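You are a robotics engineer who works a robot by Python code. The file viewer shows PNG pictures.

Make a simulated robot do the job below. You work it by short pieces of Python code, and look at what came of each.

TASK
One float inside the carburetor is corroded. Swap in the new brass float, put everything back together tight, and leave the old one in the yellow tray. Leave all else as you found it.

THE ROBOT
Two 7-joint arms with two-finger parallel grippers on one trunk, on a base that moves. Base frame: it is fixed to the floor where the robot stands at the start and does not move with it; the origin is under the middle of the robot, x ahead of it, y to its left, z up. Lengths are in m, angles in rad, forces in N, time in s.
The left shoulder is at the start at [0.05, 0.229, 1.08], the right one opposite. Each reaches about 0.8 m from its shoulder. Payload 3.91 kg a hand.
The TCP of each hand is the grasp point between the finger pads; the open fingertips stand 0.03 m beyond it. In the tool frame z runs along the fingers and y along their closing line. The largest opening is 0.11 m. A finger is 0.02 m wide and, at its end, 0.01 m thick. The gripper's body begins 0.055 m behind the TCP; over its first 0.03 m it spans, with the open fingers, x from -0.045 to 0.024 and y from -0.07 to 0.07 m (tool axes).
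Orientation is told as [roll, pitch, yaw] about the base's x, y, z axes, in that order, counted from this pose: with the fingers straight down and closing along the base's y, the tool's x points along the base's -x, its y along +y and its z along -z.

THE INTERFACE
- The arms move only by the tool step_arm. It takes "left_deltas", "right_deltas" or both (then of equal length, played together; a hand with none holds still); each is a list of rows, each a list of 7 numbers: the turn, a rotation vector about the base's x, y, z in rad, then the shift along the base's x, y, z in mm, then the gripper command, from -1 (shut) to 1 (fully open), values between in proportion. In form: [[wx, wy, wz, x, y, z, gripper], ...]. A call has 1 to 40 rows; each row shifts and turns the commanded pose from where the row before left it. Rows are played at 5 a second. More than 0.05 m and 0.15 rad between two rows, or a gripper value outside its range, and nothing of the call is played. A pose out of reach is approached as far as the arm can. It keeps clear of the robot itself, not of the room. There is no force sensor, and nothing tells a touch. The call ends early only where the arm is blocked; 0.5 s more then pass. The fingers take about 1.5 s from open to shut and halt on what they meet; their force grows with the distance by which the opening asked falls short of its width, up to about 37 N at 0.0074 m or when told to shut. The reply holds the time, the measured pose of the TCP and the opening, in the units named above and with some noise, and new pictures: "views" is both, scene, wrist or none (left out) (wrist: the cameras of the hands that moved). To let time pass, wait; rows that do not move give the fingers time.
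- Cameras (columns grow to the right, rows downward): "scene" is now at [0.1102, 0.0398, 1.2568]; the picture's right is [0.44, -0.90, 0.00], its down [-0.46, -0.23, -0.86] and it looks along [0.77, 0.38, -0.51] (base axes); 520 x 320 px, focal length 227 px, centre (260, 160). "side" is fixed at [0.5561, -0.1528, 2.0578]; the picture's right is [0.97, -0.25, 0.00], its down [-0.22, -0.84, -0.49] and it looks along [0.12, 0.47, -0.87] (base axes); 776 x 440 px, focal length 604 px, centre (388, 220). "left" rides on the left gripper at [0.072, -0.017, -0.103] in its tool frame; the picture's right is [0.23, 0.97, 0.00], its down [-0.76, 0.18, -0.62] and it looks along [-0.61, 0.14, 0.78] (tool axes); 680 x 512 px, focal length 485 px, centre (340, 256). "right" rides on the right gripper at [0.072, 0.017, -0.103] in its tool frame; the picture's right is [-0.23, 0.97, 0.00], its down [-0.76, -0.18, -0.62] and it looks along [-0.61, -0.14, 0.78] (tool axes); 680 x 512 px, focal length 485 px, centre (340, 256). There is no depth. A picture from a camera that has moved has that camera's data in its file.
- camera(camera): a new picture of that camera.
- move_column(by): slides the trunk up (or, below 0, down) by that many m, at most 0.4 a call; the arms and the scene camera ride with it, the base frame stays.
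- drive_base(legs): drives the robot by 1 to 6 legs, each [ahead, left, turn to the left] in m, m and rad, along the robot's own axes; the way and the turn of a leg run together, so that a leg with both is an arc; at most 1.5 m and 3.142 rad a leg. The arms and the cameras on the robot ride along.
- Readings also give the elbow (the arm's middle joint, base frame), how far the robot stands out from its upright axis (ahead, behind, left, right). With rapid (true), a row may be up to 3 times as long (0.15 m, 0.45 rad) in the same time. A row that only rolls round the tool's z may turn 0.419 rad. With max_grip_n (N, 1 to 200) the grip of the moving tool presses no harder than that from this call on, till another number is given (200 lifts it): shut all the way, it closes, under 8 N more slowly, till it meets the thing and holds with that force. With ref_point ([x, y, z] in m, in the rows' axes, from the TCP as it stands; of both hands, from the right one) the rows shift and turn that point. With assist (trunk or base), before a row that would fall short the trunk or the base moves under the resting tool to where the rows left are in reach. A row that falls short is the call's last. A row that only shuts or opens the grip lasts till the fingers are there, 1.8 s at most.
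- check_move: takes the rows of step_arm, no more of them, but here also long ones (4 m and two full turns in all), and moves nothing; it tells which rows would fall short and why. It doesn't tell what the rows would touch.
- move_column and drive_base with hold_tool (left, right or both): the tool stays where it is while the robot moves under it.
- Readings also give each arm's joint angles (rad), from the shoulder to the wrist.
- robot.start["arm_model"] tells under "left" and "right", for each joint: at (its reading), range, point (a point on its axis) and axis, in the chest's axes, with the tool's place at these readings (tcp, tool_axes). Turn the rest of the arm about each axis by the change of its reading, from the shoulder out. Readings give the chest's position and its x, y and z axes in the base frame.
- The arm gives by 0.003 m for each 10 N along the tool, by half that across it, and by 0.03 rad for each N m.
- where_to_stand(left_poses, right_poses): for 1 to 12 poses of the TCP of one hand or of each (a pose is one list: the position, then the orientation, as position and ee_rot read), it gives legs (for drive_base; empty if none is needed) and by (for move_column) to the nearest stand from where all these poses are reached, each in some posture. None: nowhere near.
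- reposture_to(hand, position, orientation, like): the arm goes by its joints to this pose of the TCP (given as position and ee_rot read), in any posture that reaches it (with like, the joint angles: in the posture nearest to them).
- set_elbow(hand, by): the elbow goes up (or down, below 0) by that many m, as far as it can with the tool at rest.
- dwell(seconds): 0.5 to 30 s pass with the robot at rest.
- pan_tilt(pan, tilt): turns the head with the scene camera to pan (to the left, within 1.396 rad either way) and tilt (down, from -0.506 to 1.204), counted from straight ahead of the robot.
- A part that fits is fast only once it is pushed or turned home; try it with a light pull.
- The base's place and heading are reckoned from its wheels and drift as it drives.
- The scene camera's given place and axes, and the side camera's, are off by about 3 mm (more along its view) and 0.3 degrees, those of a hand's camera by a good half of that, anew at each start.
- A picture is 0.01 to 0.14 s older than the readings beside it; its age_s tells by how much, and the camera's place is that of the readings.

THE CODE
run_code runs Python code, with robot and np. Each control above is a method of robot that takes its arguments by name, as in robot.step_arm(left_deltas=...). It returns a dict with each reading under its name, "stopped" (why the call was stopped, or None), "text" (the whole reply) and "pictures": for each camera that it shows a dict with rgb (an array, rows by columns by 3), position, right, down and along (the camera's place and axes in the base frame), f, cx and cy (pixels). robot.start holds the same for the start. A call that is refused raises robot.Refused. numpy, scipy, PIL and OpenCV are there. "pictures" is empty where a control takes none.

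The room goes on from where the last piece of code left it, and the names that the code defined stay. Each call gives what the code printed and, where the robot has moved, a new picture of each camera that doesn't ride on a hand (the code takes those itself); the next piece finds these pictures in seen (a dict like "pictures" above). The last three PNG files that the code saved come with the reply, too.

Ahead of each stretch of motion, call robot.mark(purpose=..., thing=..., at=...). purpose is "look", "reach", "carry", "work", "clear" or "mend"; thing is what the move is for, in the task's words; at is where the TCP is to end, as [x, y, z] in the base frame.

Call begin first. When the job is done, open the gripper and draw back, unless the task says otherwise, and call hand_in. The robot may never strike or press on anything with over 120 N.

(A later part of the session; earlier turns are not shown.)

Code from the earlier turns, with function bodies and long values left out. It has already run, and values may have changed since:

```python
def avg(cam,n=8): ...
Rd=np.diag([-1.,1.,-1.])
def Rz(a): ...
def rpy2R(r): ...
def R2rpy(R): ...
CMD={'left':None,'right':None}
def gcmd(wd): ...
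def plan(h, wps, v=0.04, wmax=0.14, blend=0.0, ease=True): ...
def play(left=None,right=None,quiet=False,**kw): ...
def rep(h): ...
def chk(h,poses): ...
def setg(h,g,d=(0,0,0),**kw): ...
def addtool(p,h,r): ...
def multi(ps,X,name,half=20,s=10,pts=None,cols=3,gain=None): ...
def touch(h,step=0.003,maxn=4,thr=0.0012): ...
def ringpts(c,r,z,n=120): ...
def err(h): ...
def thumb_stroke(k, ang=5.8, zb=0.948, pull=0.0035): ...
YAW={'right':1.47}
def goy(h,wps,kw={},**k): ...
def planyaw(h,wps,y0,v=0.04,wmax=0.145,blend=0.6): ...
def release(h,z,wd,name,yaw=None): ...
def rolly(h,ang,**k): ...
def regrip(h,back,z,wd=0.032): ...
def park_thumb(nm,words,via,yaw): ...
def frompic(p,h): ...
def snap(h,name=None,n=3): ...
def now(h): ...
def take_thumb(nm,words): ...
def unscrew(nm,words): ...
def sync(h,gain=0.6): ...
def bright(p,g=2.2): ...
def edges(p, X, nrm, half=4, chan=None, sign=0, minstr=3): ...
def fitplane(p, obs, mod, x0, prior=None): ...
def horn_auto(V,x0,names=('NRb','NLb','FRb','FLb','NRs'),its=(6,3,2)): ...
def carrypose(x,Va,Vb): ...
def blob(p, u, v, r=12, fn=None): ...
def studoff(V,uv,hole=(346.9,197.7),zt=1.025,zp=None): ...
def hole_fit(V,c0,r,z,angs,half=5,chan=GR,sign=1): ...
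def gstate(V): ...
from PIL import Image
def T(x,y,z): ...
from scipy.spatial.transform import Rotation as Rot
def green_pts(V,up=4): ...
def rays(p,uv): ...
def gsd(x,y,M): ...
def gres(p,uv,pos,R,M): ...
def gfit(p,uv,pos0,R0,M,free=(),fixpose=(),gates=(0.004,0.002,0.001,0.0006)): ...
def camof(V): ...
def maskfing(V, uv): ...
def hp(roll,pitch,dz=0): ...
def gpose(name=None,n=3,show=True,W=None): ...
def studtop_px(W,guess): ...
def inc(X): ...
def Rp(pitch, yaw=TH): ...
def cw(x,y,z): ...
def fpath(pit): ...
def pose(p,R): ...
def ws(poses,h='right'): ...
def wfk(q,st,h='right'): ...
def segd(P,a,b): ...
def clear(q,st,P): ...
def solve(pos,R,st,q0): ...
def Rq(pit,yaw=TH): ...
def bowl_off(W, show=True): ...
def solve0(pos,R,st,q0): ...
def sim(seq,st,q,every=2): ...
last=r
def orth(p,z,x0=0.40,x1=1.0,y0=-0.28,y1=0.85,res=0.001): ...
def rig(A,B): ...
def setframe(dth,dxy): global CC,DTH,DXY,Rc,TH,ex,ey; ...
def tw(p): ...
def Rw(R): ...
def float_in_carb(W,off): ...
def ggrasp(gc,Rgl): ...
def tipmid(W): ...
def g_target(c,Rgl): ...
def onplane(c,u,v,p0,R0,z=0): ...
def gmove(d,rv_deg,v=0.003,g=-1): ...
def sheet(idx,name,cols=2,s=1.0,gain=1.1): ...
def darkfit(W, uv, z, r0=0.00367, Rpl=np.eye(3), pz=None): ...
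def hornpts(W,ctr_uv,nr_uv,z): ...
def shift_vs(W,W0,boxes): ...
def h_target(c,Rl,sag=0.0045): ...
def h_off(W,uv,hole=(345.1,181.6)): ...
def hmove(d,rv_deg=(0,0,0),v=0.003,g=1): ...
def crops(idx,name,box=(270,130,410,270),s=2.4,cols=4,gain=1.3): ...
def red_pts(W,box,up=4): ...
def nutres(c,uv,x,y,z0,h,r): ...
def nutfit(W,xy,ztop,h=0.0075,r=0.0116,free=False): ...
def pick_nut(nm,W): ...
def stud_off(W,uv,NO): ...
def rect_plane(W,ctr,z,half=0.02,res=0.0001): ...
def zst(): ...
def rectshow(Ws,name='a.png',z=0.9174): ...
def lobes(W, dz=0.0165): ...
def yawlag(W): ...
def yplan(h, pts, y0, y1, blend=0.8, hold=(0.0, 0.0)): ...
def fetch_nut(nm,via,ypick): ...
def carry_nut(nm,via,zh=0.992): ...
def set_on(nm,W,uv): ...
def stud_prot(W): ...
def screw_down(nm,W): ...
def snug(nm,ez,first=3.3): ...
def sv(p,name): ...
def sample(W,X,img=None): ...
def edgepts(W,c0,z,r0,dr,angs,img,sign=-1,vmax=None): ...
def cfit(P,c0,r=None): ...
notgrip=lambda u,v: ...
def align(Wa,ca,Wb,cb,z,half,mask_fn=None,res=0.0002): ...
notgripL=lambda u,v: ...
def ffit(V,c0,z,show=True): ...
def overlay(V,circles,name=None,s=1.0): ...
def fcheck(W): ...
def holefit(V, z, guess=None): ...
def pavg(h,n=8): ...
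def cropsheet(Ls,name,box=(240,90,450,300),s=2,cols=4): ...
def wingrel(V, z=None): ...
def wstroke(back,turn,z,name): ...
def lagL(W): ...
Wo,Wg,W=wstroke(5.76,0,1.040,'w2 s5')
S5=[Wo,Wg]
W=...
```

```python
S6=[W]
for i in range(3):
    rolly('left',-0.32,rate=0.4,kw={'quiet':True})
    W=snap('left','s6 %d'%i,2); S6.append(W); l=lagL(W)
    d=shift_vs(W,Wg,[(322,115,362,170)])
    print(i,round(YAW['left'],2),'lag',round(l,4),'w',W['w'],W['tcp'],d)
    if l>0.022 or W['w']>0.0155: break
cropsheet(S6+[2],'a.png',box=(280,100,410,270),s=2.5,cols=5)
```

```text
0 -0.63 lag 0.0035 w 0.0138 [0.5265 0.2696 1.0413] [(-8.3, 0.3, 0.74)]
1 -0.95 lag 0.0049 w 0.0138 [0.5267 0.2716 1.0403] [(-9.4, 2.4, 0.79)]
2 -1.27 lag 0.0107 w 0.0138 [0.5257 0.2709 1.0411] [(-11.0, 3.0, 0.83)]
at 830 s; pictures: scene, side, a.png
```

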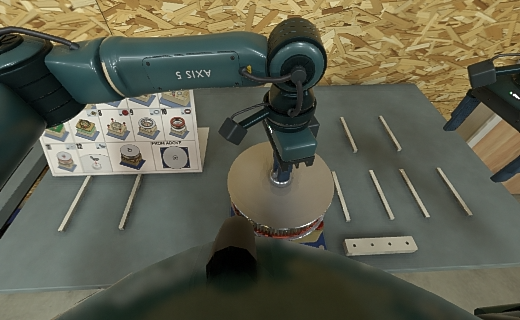

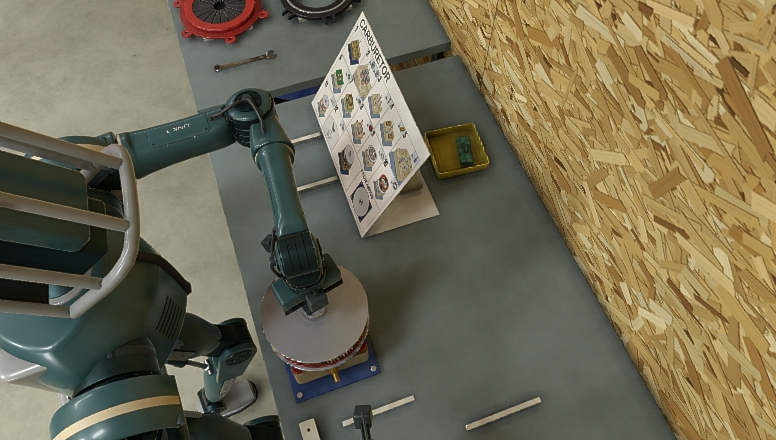

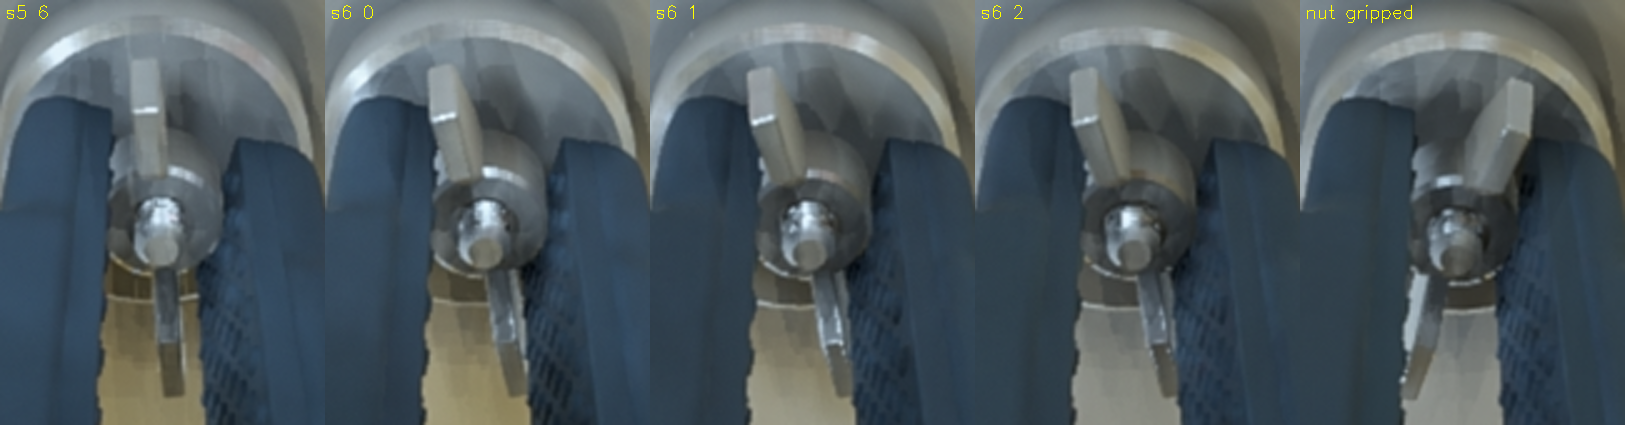

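```python
Wo,Wg,W=wstroke(3.24,0,1.0405,'w2 s7'); print('lag',lagL(W))
S7=[Wo,Wg]
for i in range(6):
    rolly('left',-0.2,rate=0.4,kw={'quiet':True})
    W=snap('left','s7 %d'%i,2); S7.append(W); l=lagL(W)
    d=shift_vs(W,Wg,[(305,115,350,170)])
    print(i,round(YAW['left'],2),'lag',round(l,4),'w',W['w'],W['tcp'],d)
    if l>0.022 or W['w']>0.0152: break
cropsheet(S7,'a.png',box=(280,100,410,270),s=2.5,cols=4)
```

```text
[0.5256 0.2702 1.0419] [0.5264 0.2713 1.0414] 0.0137
[0.5264 0.2713 1.0414] [-0.0054  0.0001  1.9753] 0.0137 {'right': -1.4, 'left': 1.9699999999999998}
lag 0.005160087427323954
0 1.77 lag 0.0141 w 0.0137 [0.5261 0.2705 1.0419] [(-5.5, -1.1, 0.85)]
1 1.57 lag 0.011 w 0.0137 [0.5255 0.27   1.0423] [(-5.3, -1.1, 0.9)]
2 1.37 lag 0.0128 w 0.0137 [0.5257 0.2709 1.0416] [(-5.5, -1.4, 0.88)]
3 1.17 lag 0.0188 w 0.0137 [0.526  0.2711 1.0411] [(-5.6, -1.6, 0.9)]
4 0.97 lag 0.0174 w 0.0137 [0.5257 0.2706 1.0402] [(-6.0, -1.8, 0.91)]
5 0.77 lag 0.0174 w 0.0137 [0.526  0.2716 1.0407] [(-5.9, -1.1, 0.89)]
at 838 s; pictures: scene, side, a.png
```

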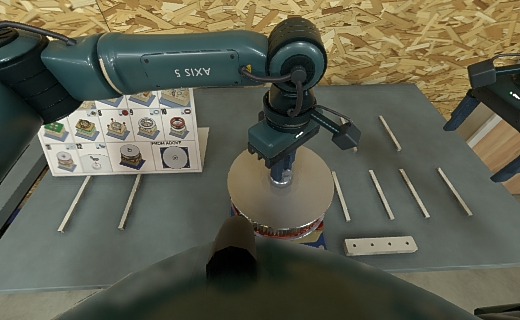

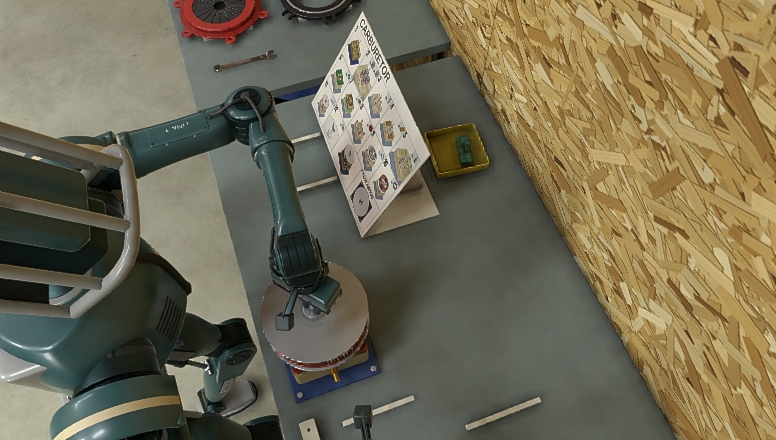

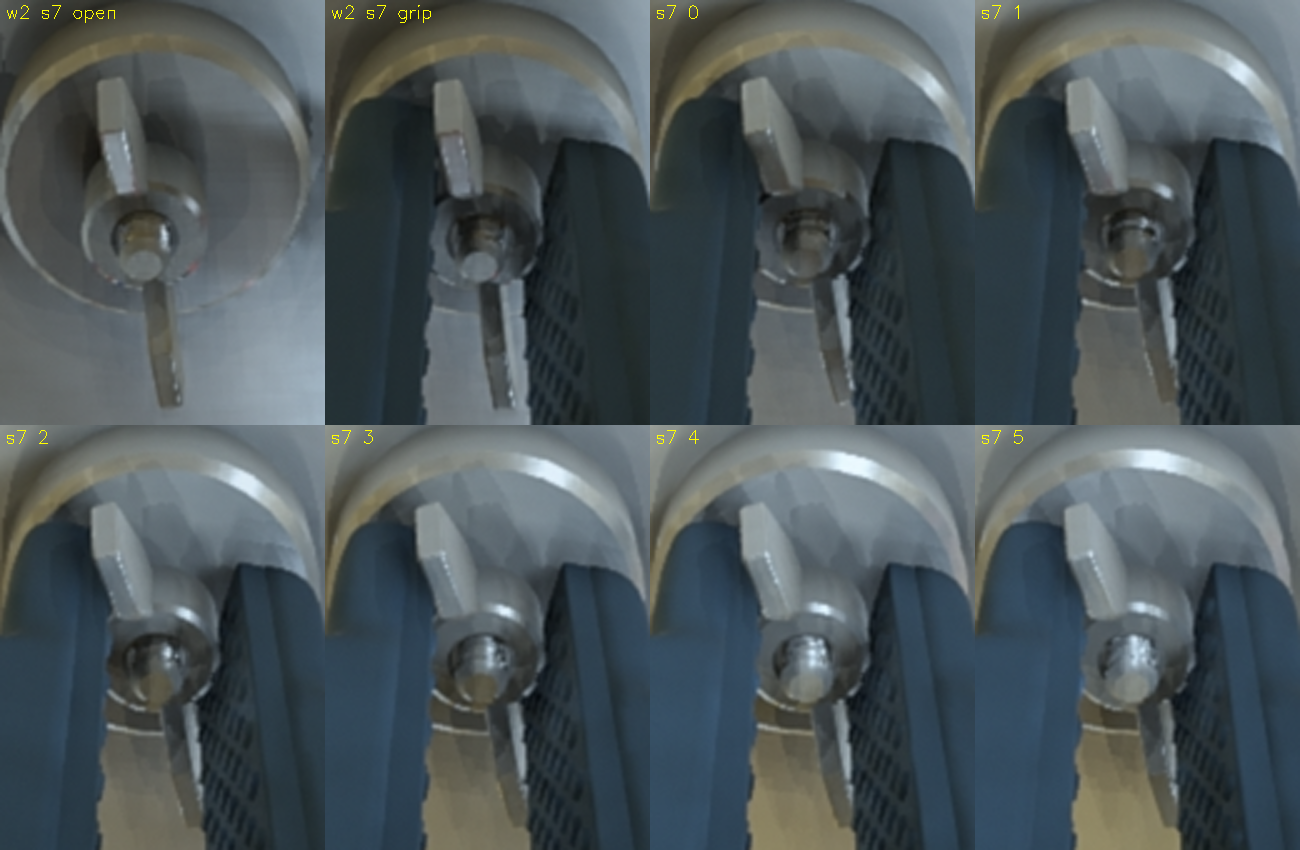

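```python
S8=[W]; sc0=avg('side',4)
for i in range(4):
    rolly('left',-0.16,rate=0.4,kw={'quiet':True})
    W=snap('left','s8 %d'%i,2); S8.append(W); l=lagL(W)
    d=shift_vs(W,Wg,[(305,115,350,170)])
    print(i,round(YAW['left'],2),'lag',round(l,4),'w',W['w'],W['tcp'],d)
    if l>0.026 or W['w']>0.0145: break
cropsheet(S8,'a.png',box=(280,100,410,270),s=2.5,cols=5)
sc1=avg('side',4)
a=np.hstack([s['rgb'][320:410,255:385] for s in (sc0,sc1)]); Image.fromarray(np.clip(a*1.5,0,255).astype(np.uint8)).resize((1560,540),Image.BICUBIC).save('b.png')
```

```text
0 0.61 lag 0.0205 w 0.0137 [0.5245 0.2709 1.0411] [(-5.7, 0.7, 0.86)]
1 0.45 lag 0.022 w 0.0137 [0.5251 0.271  1.0417] [(-6.0, 1.1, 0.85)]
2 0.29 lag 0.0258 w 0.0138 [0.5244 0.2703 1.0405] [(-6.4, 0.4, 0.76)]
3 0.13 lag 0.0197 w 0.0138 [0.5241 0.2712 1.0412] [(-7.2, 0.8, 0.75)]
at 841 s; pictures: scene, side, a.png, b.png
```

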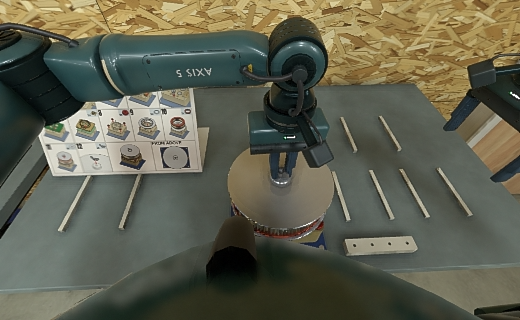

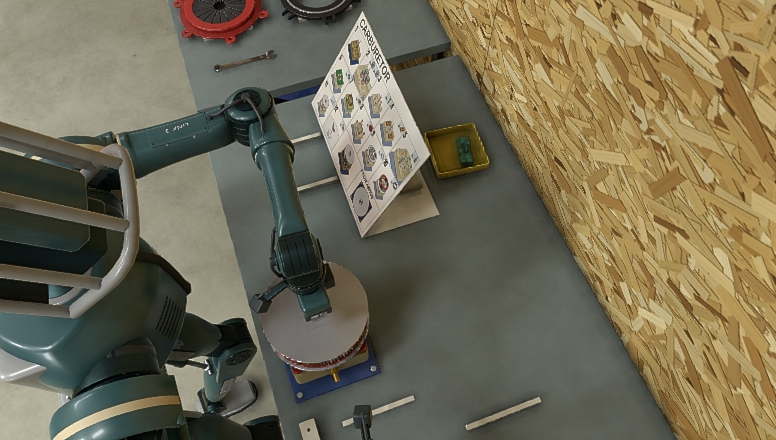

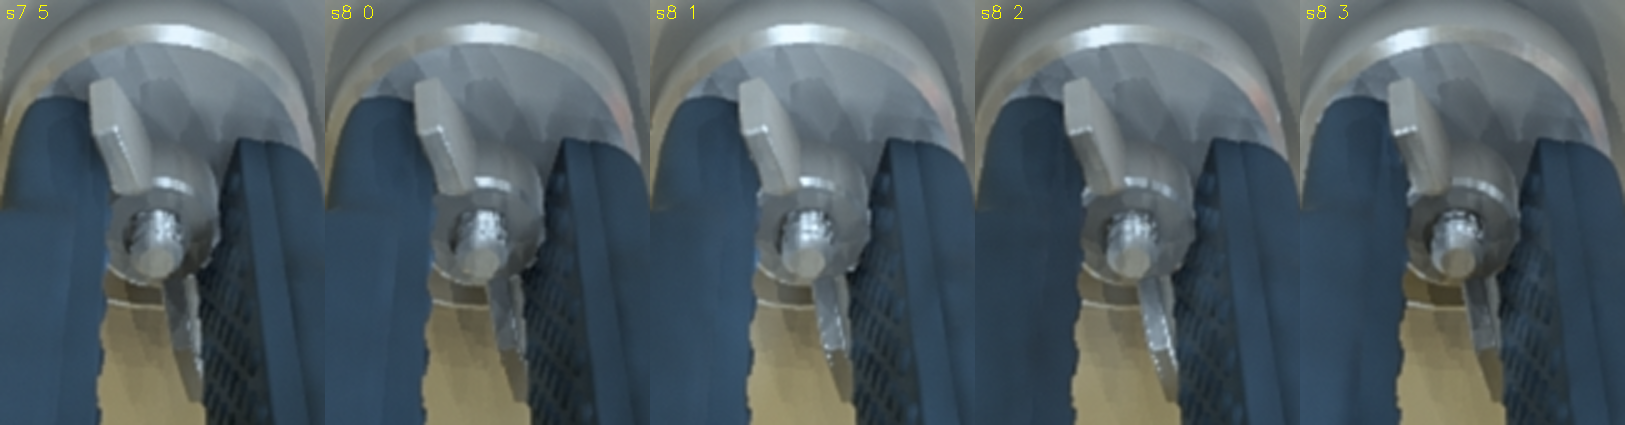

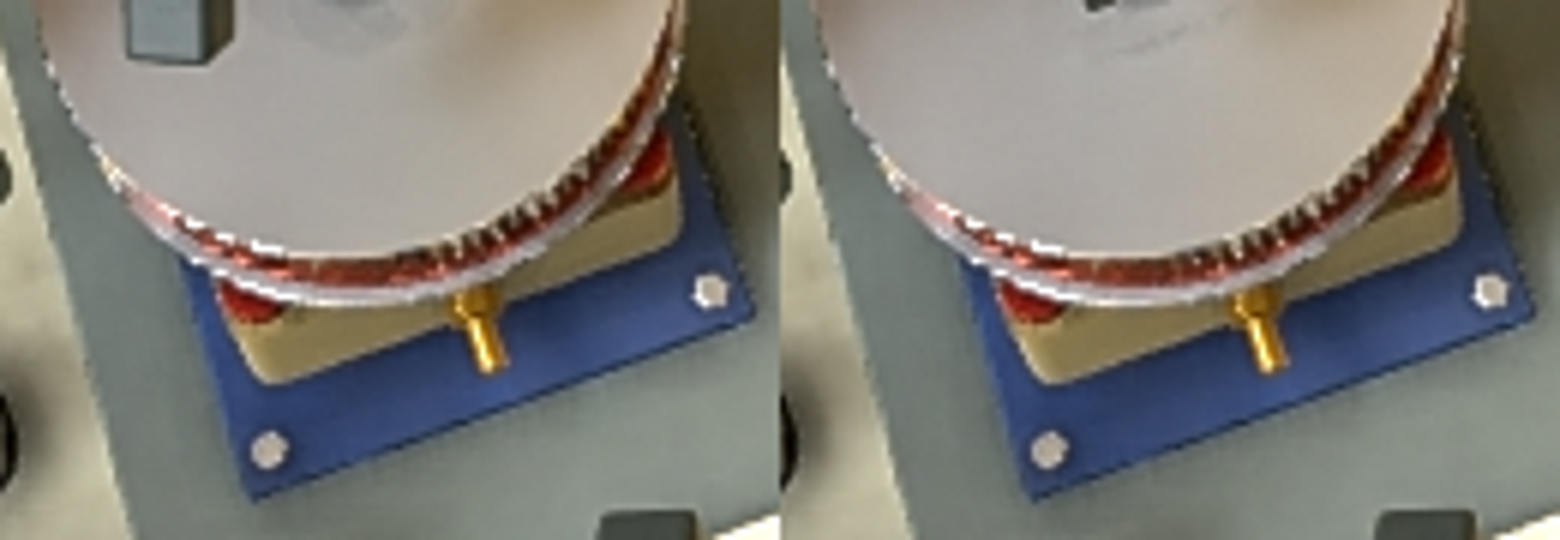

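```python
p=CMD['left'][0].copy(); Rn=CMD['left'][1]
robot.mark(purpose='clear',thing='wing nut',at=[0.50,0.60,1.12])
play(left=setg('left',gcmd(0.05)),quiet=True)
Wo=snap('left','w2 released',4)
y=YAW['left']
seq=plan('left',[(p+[0,0,0.045],Rn,gcmd(0.06),0.025),([0.52,0.31,1.125],Rn,0.6,0.035),([0.50,0.60,1.12],Rz(y+0.3)@Rd,1.0,0.04)],blend=0.8)
t=chk('left',seq); print(len(seq),t); 
cropsheet([Wo,5,1],'a.png',box=(265,80,425,270),s=3,cols=3)
if t.startswith('every'): play(left=seq)
```

```text
13 every row is in reach
left t 844.8 pos [0.5019 0.5991 1.1178] err mm [ 1.9 -0.9 -2.2] rpy [-0.003, 0.004, 0.429] rot err [-0.004  0.002 -0.001] w 0.1101 q [1.76, 1.1, -1.4, 2.09, -1.32, 1.81, -1.84]
at 845 s; pictures: scene, side, a.png
```

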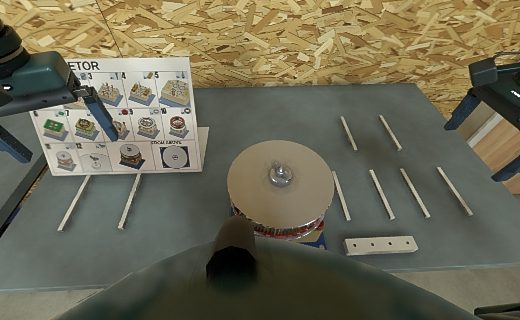

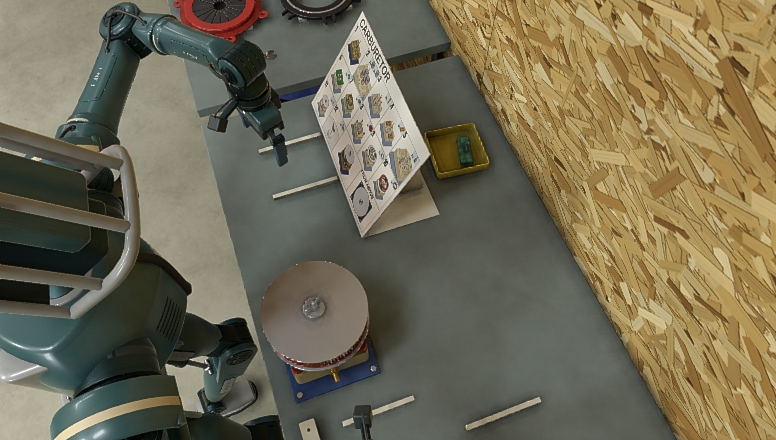

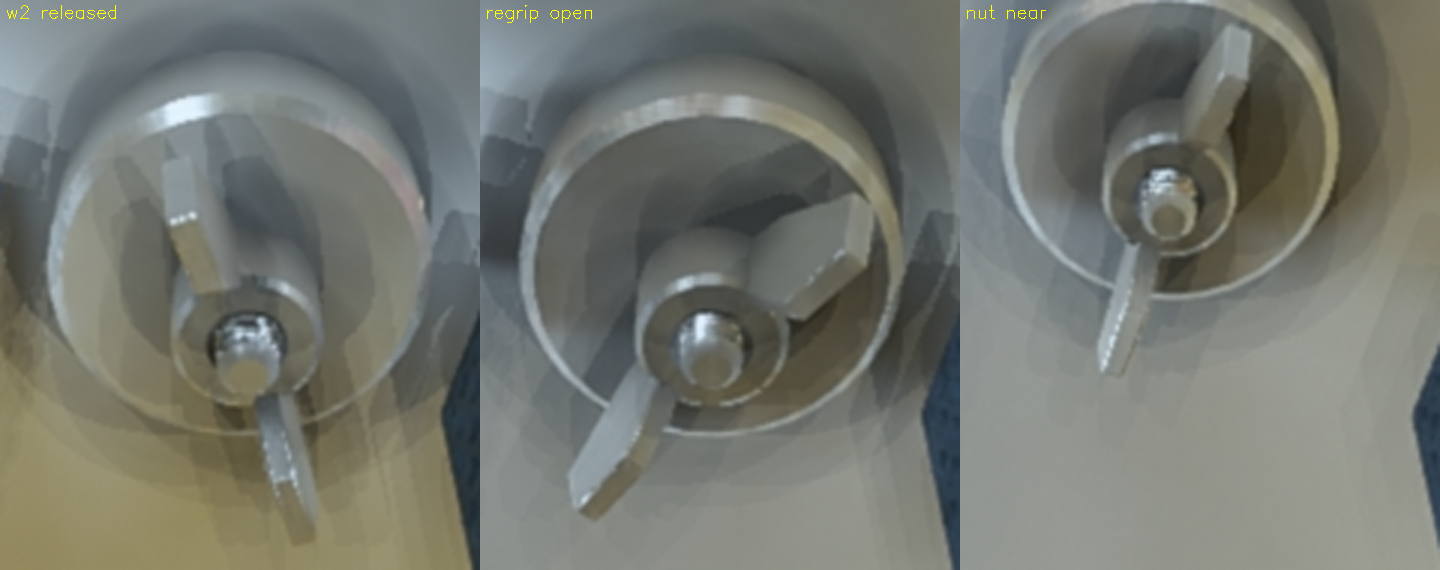

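```python
s1=avg('side',6); s0=robot.start['pictures']['side']
A=s0['rgb'].astype(np.float32); B=s1['rgb'].astype(np.float32)
im=np.hstack([A[:,190:640],B[:,190:640]]); Image.fromarray(np.clip(im,0,255).astype(np.uint8)).resize((1800,880),Image.BICUBIC).save('a.png')
im=np.hstack([A[250:410,245:405],B[250:410,245:405]]); Image.fromarray(np.clip(im*1.3,0,255).astype(np.uint8)).resize((1600,800),Image.BICUBIC).save('b.png')
sc=avg('scene',6); Image.fromarray(np.clip(sc['rgb'],0,255).astype(np.uint8)).resize((1560,960),Image.BICUBIC).save('c.png')
```

```text
at 845 s; pictures: a.png, b.png, c.png
```

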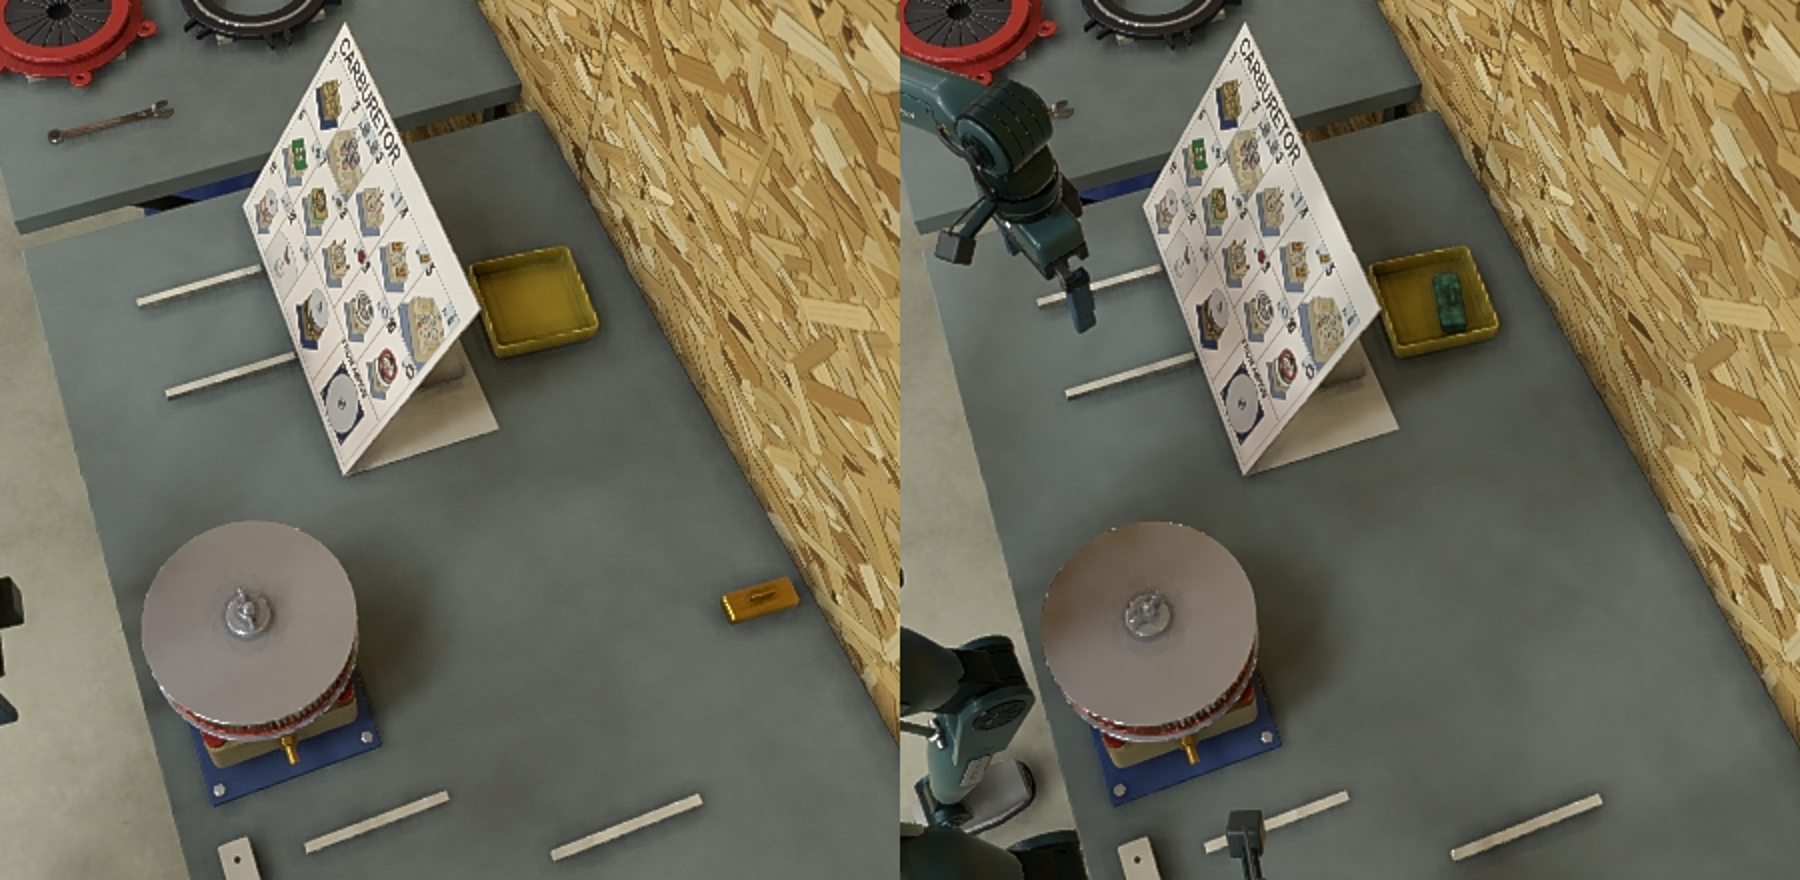

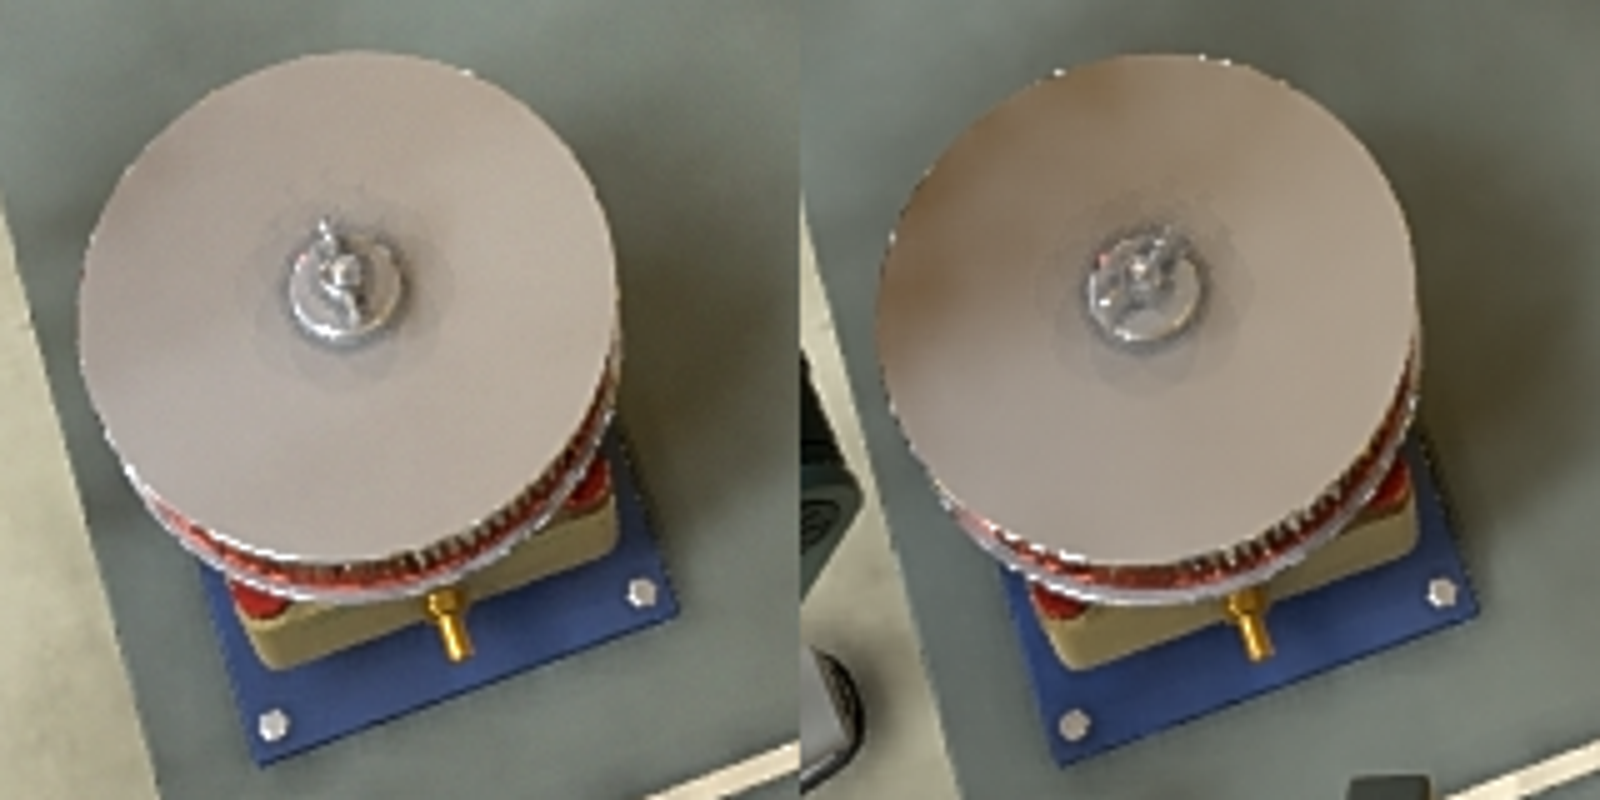

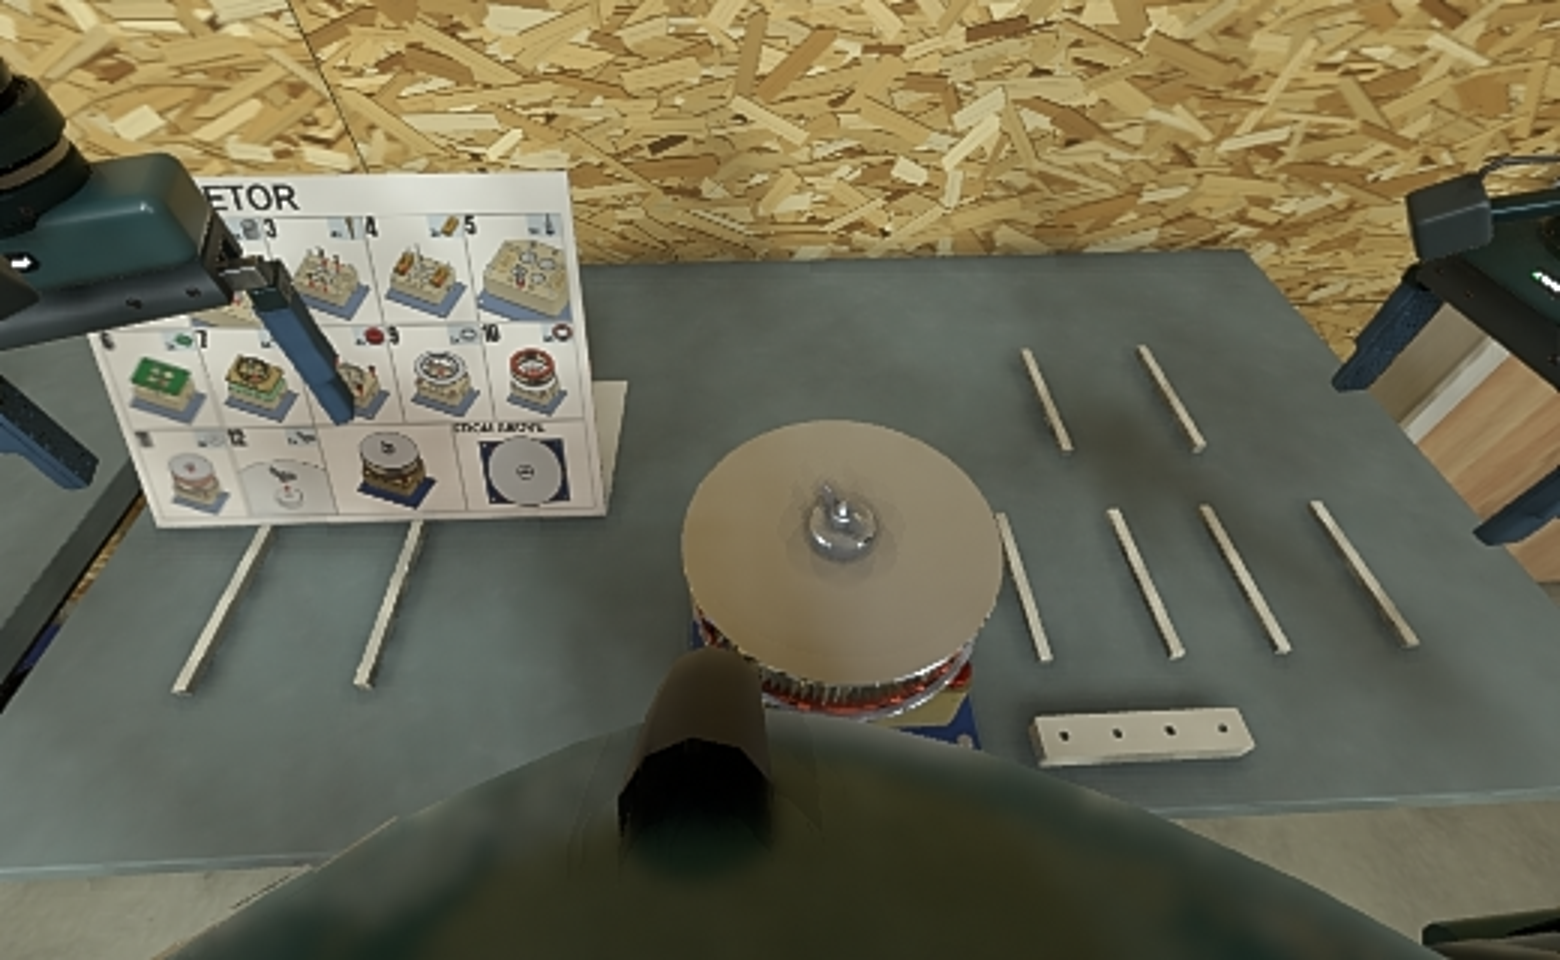

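Request:
hand_in()

```text
Handed in.
```

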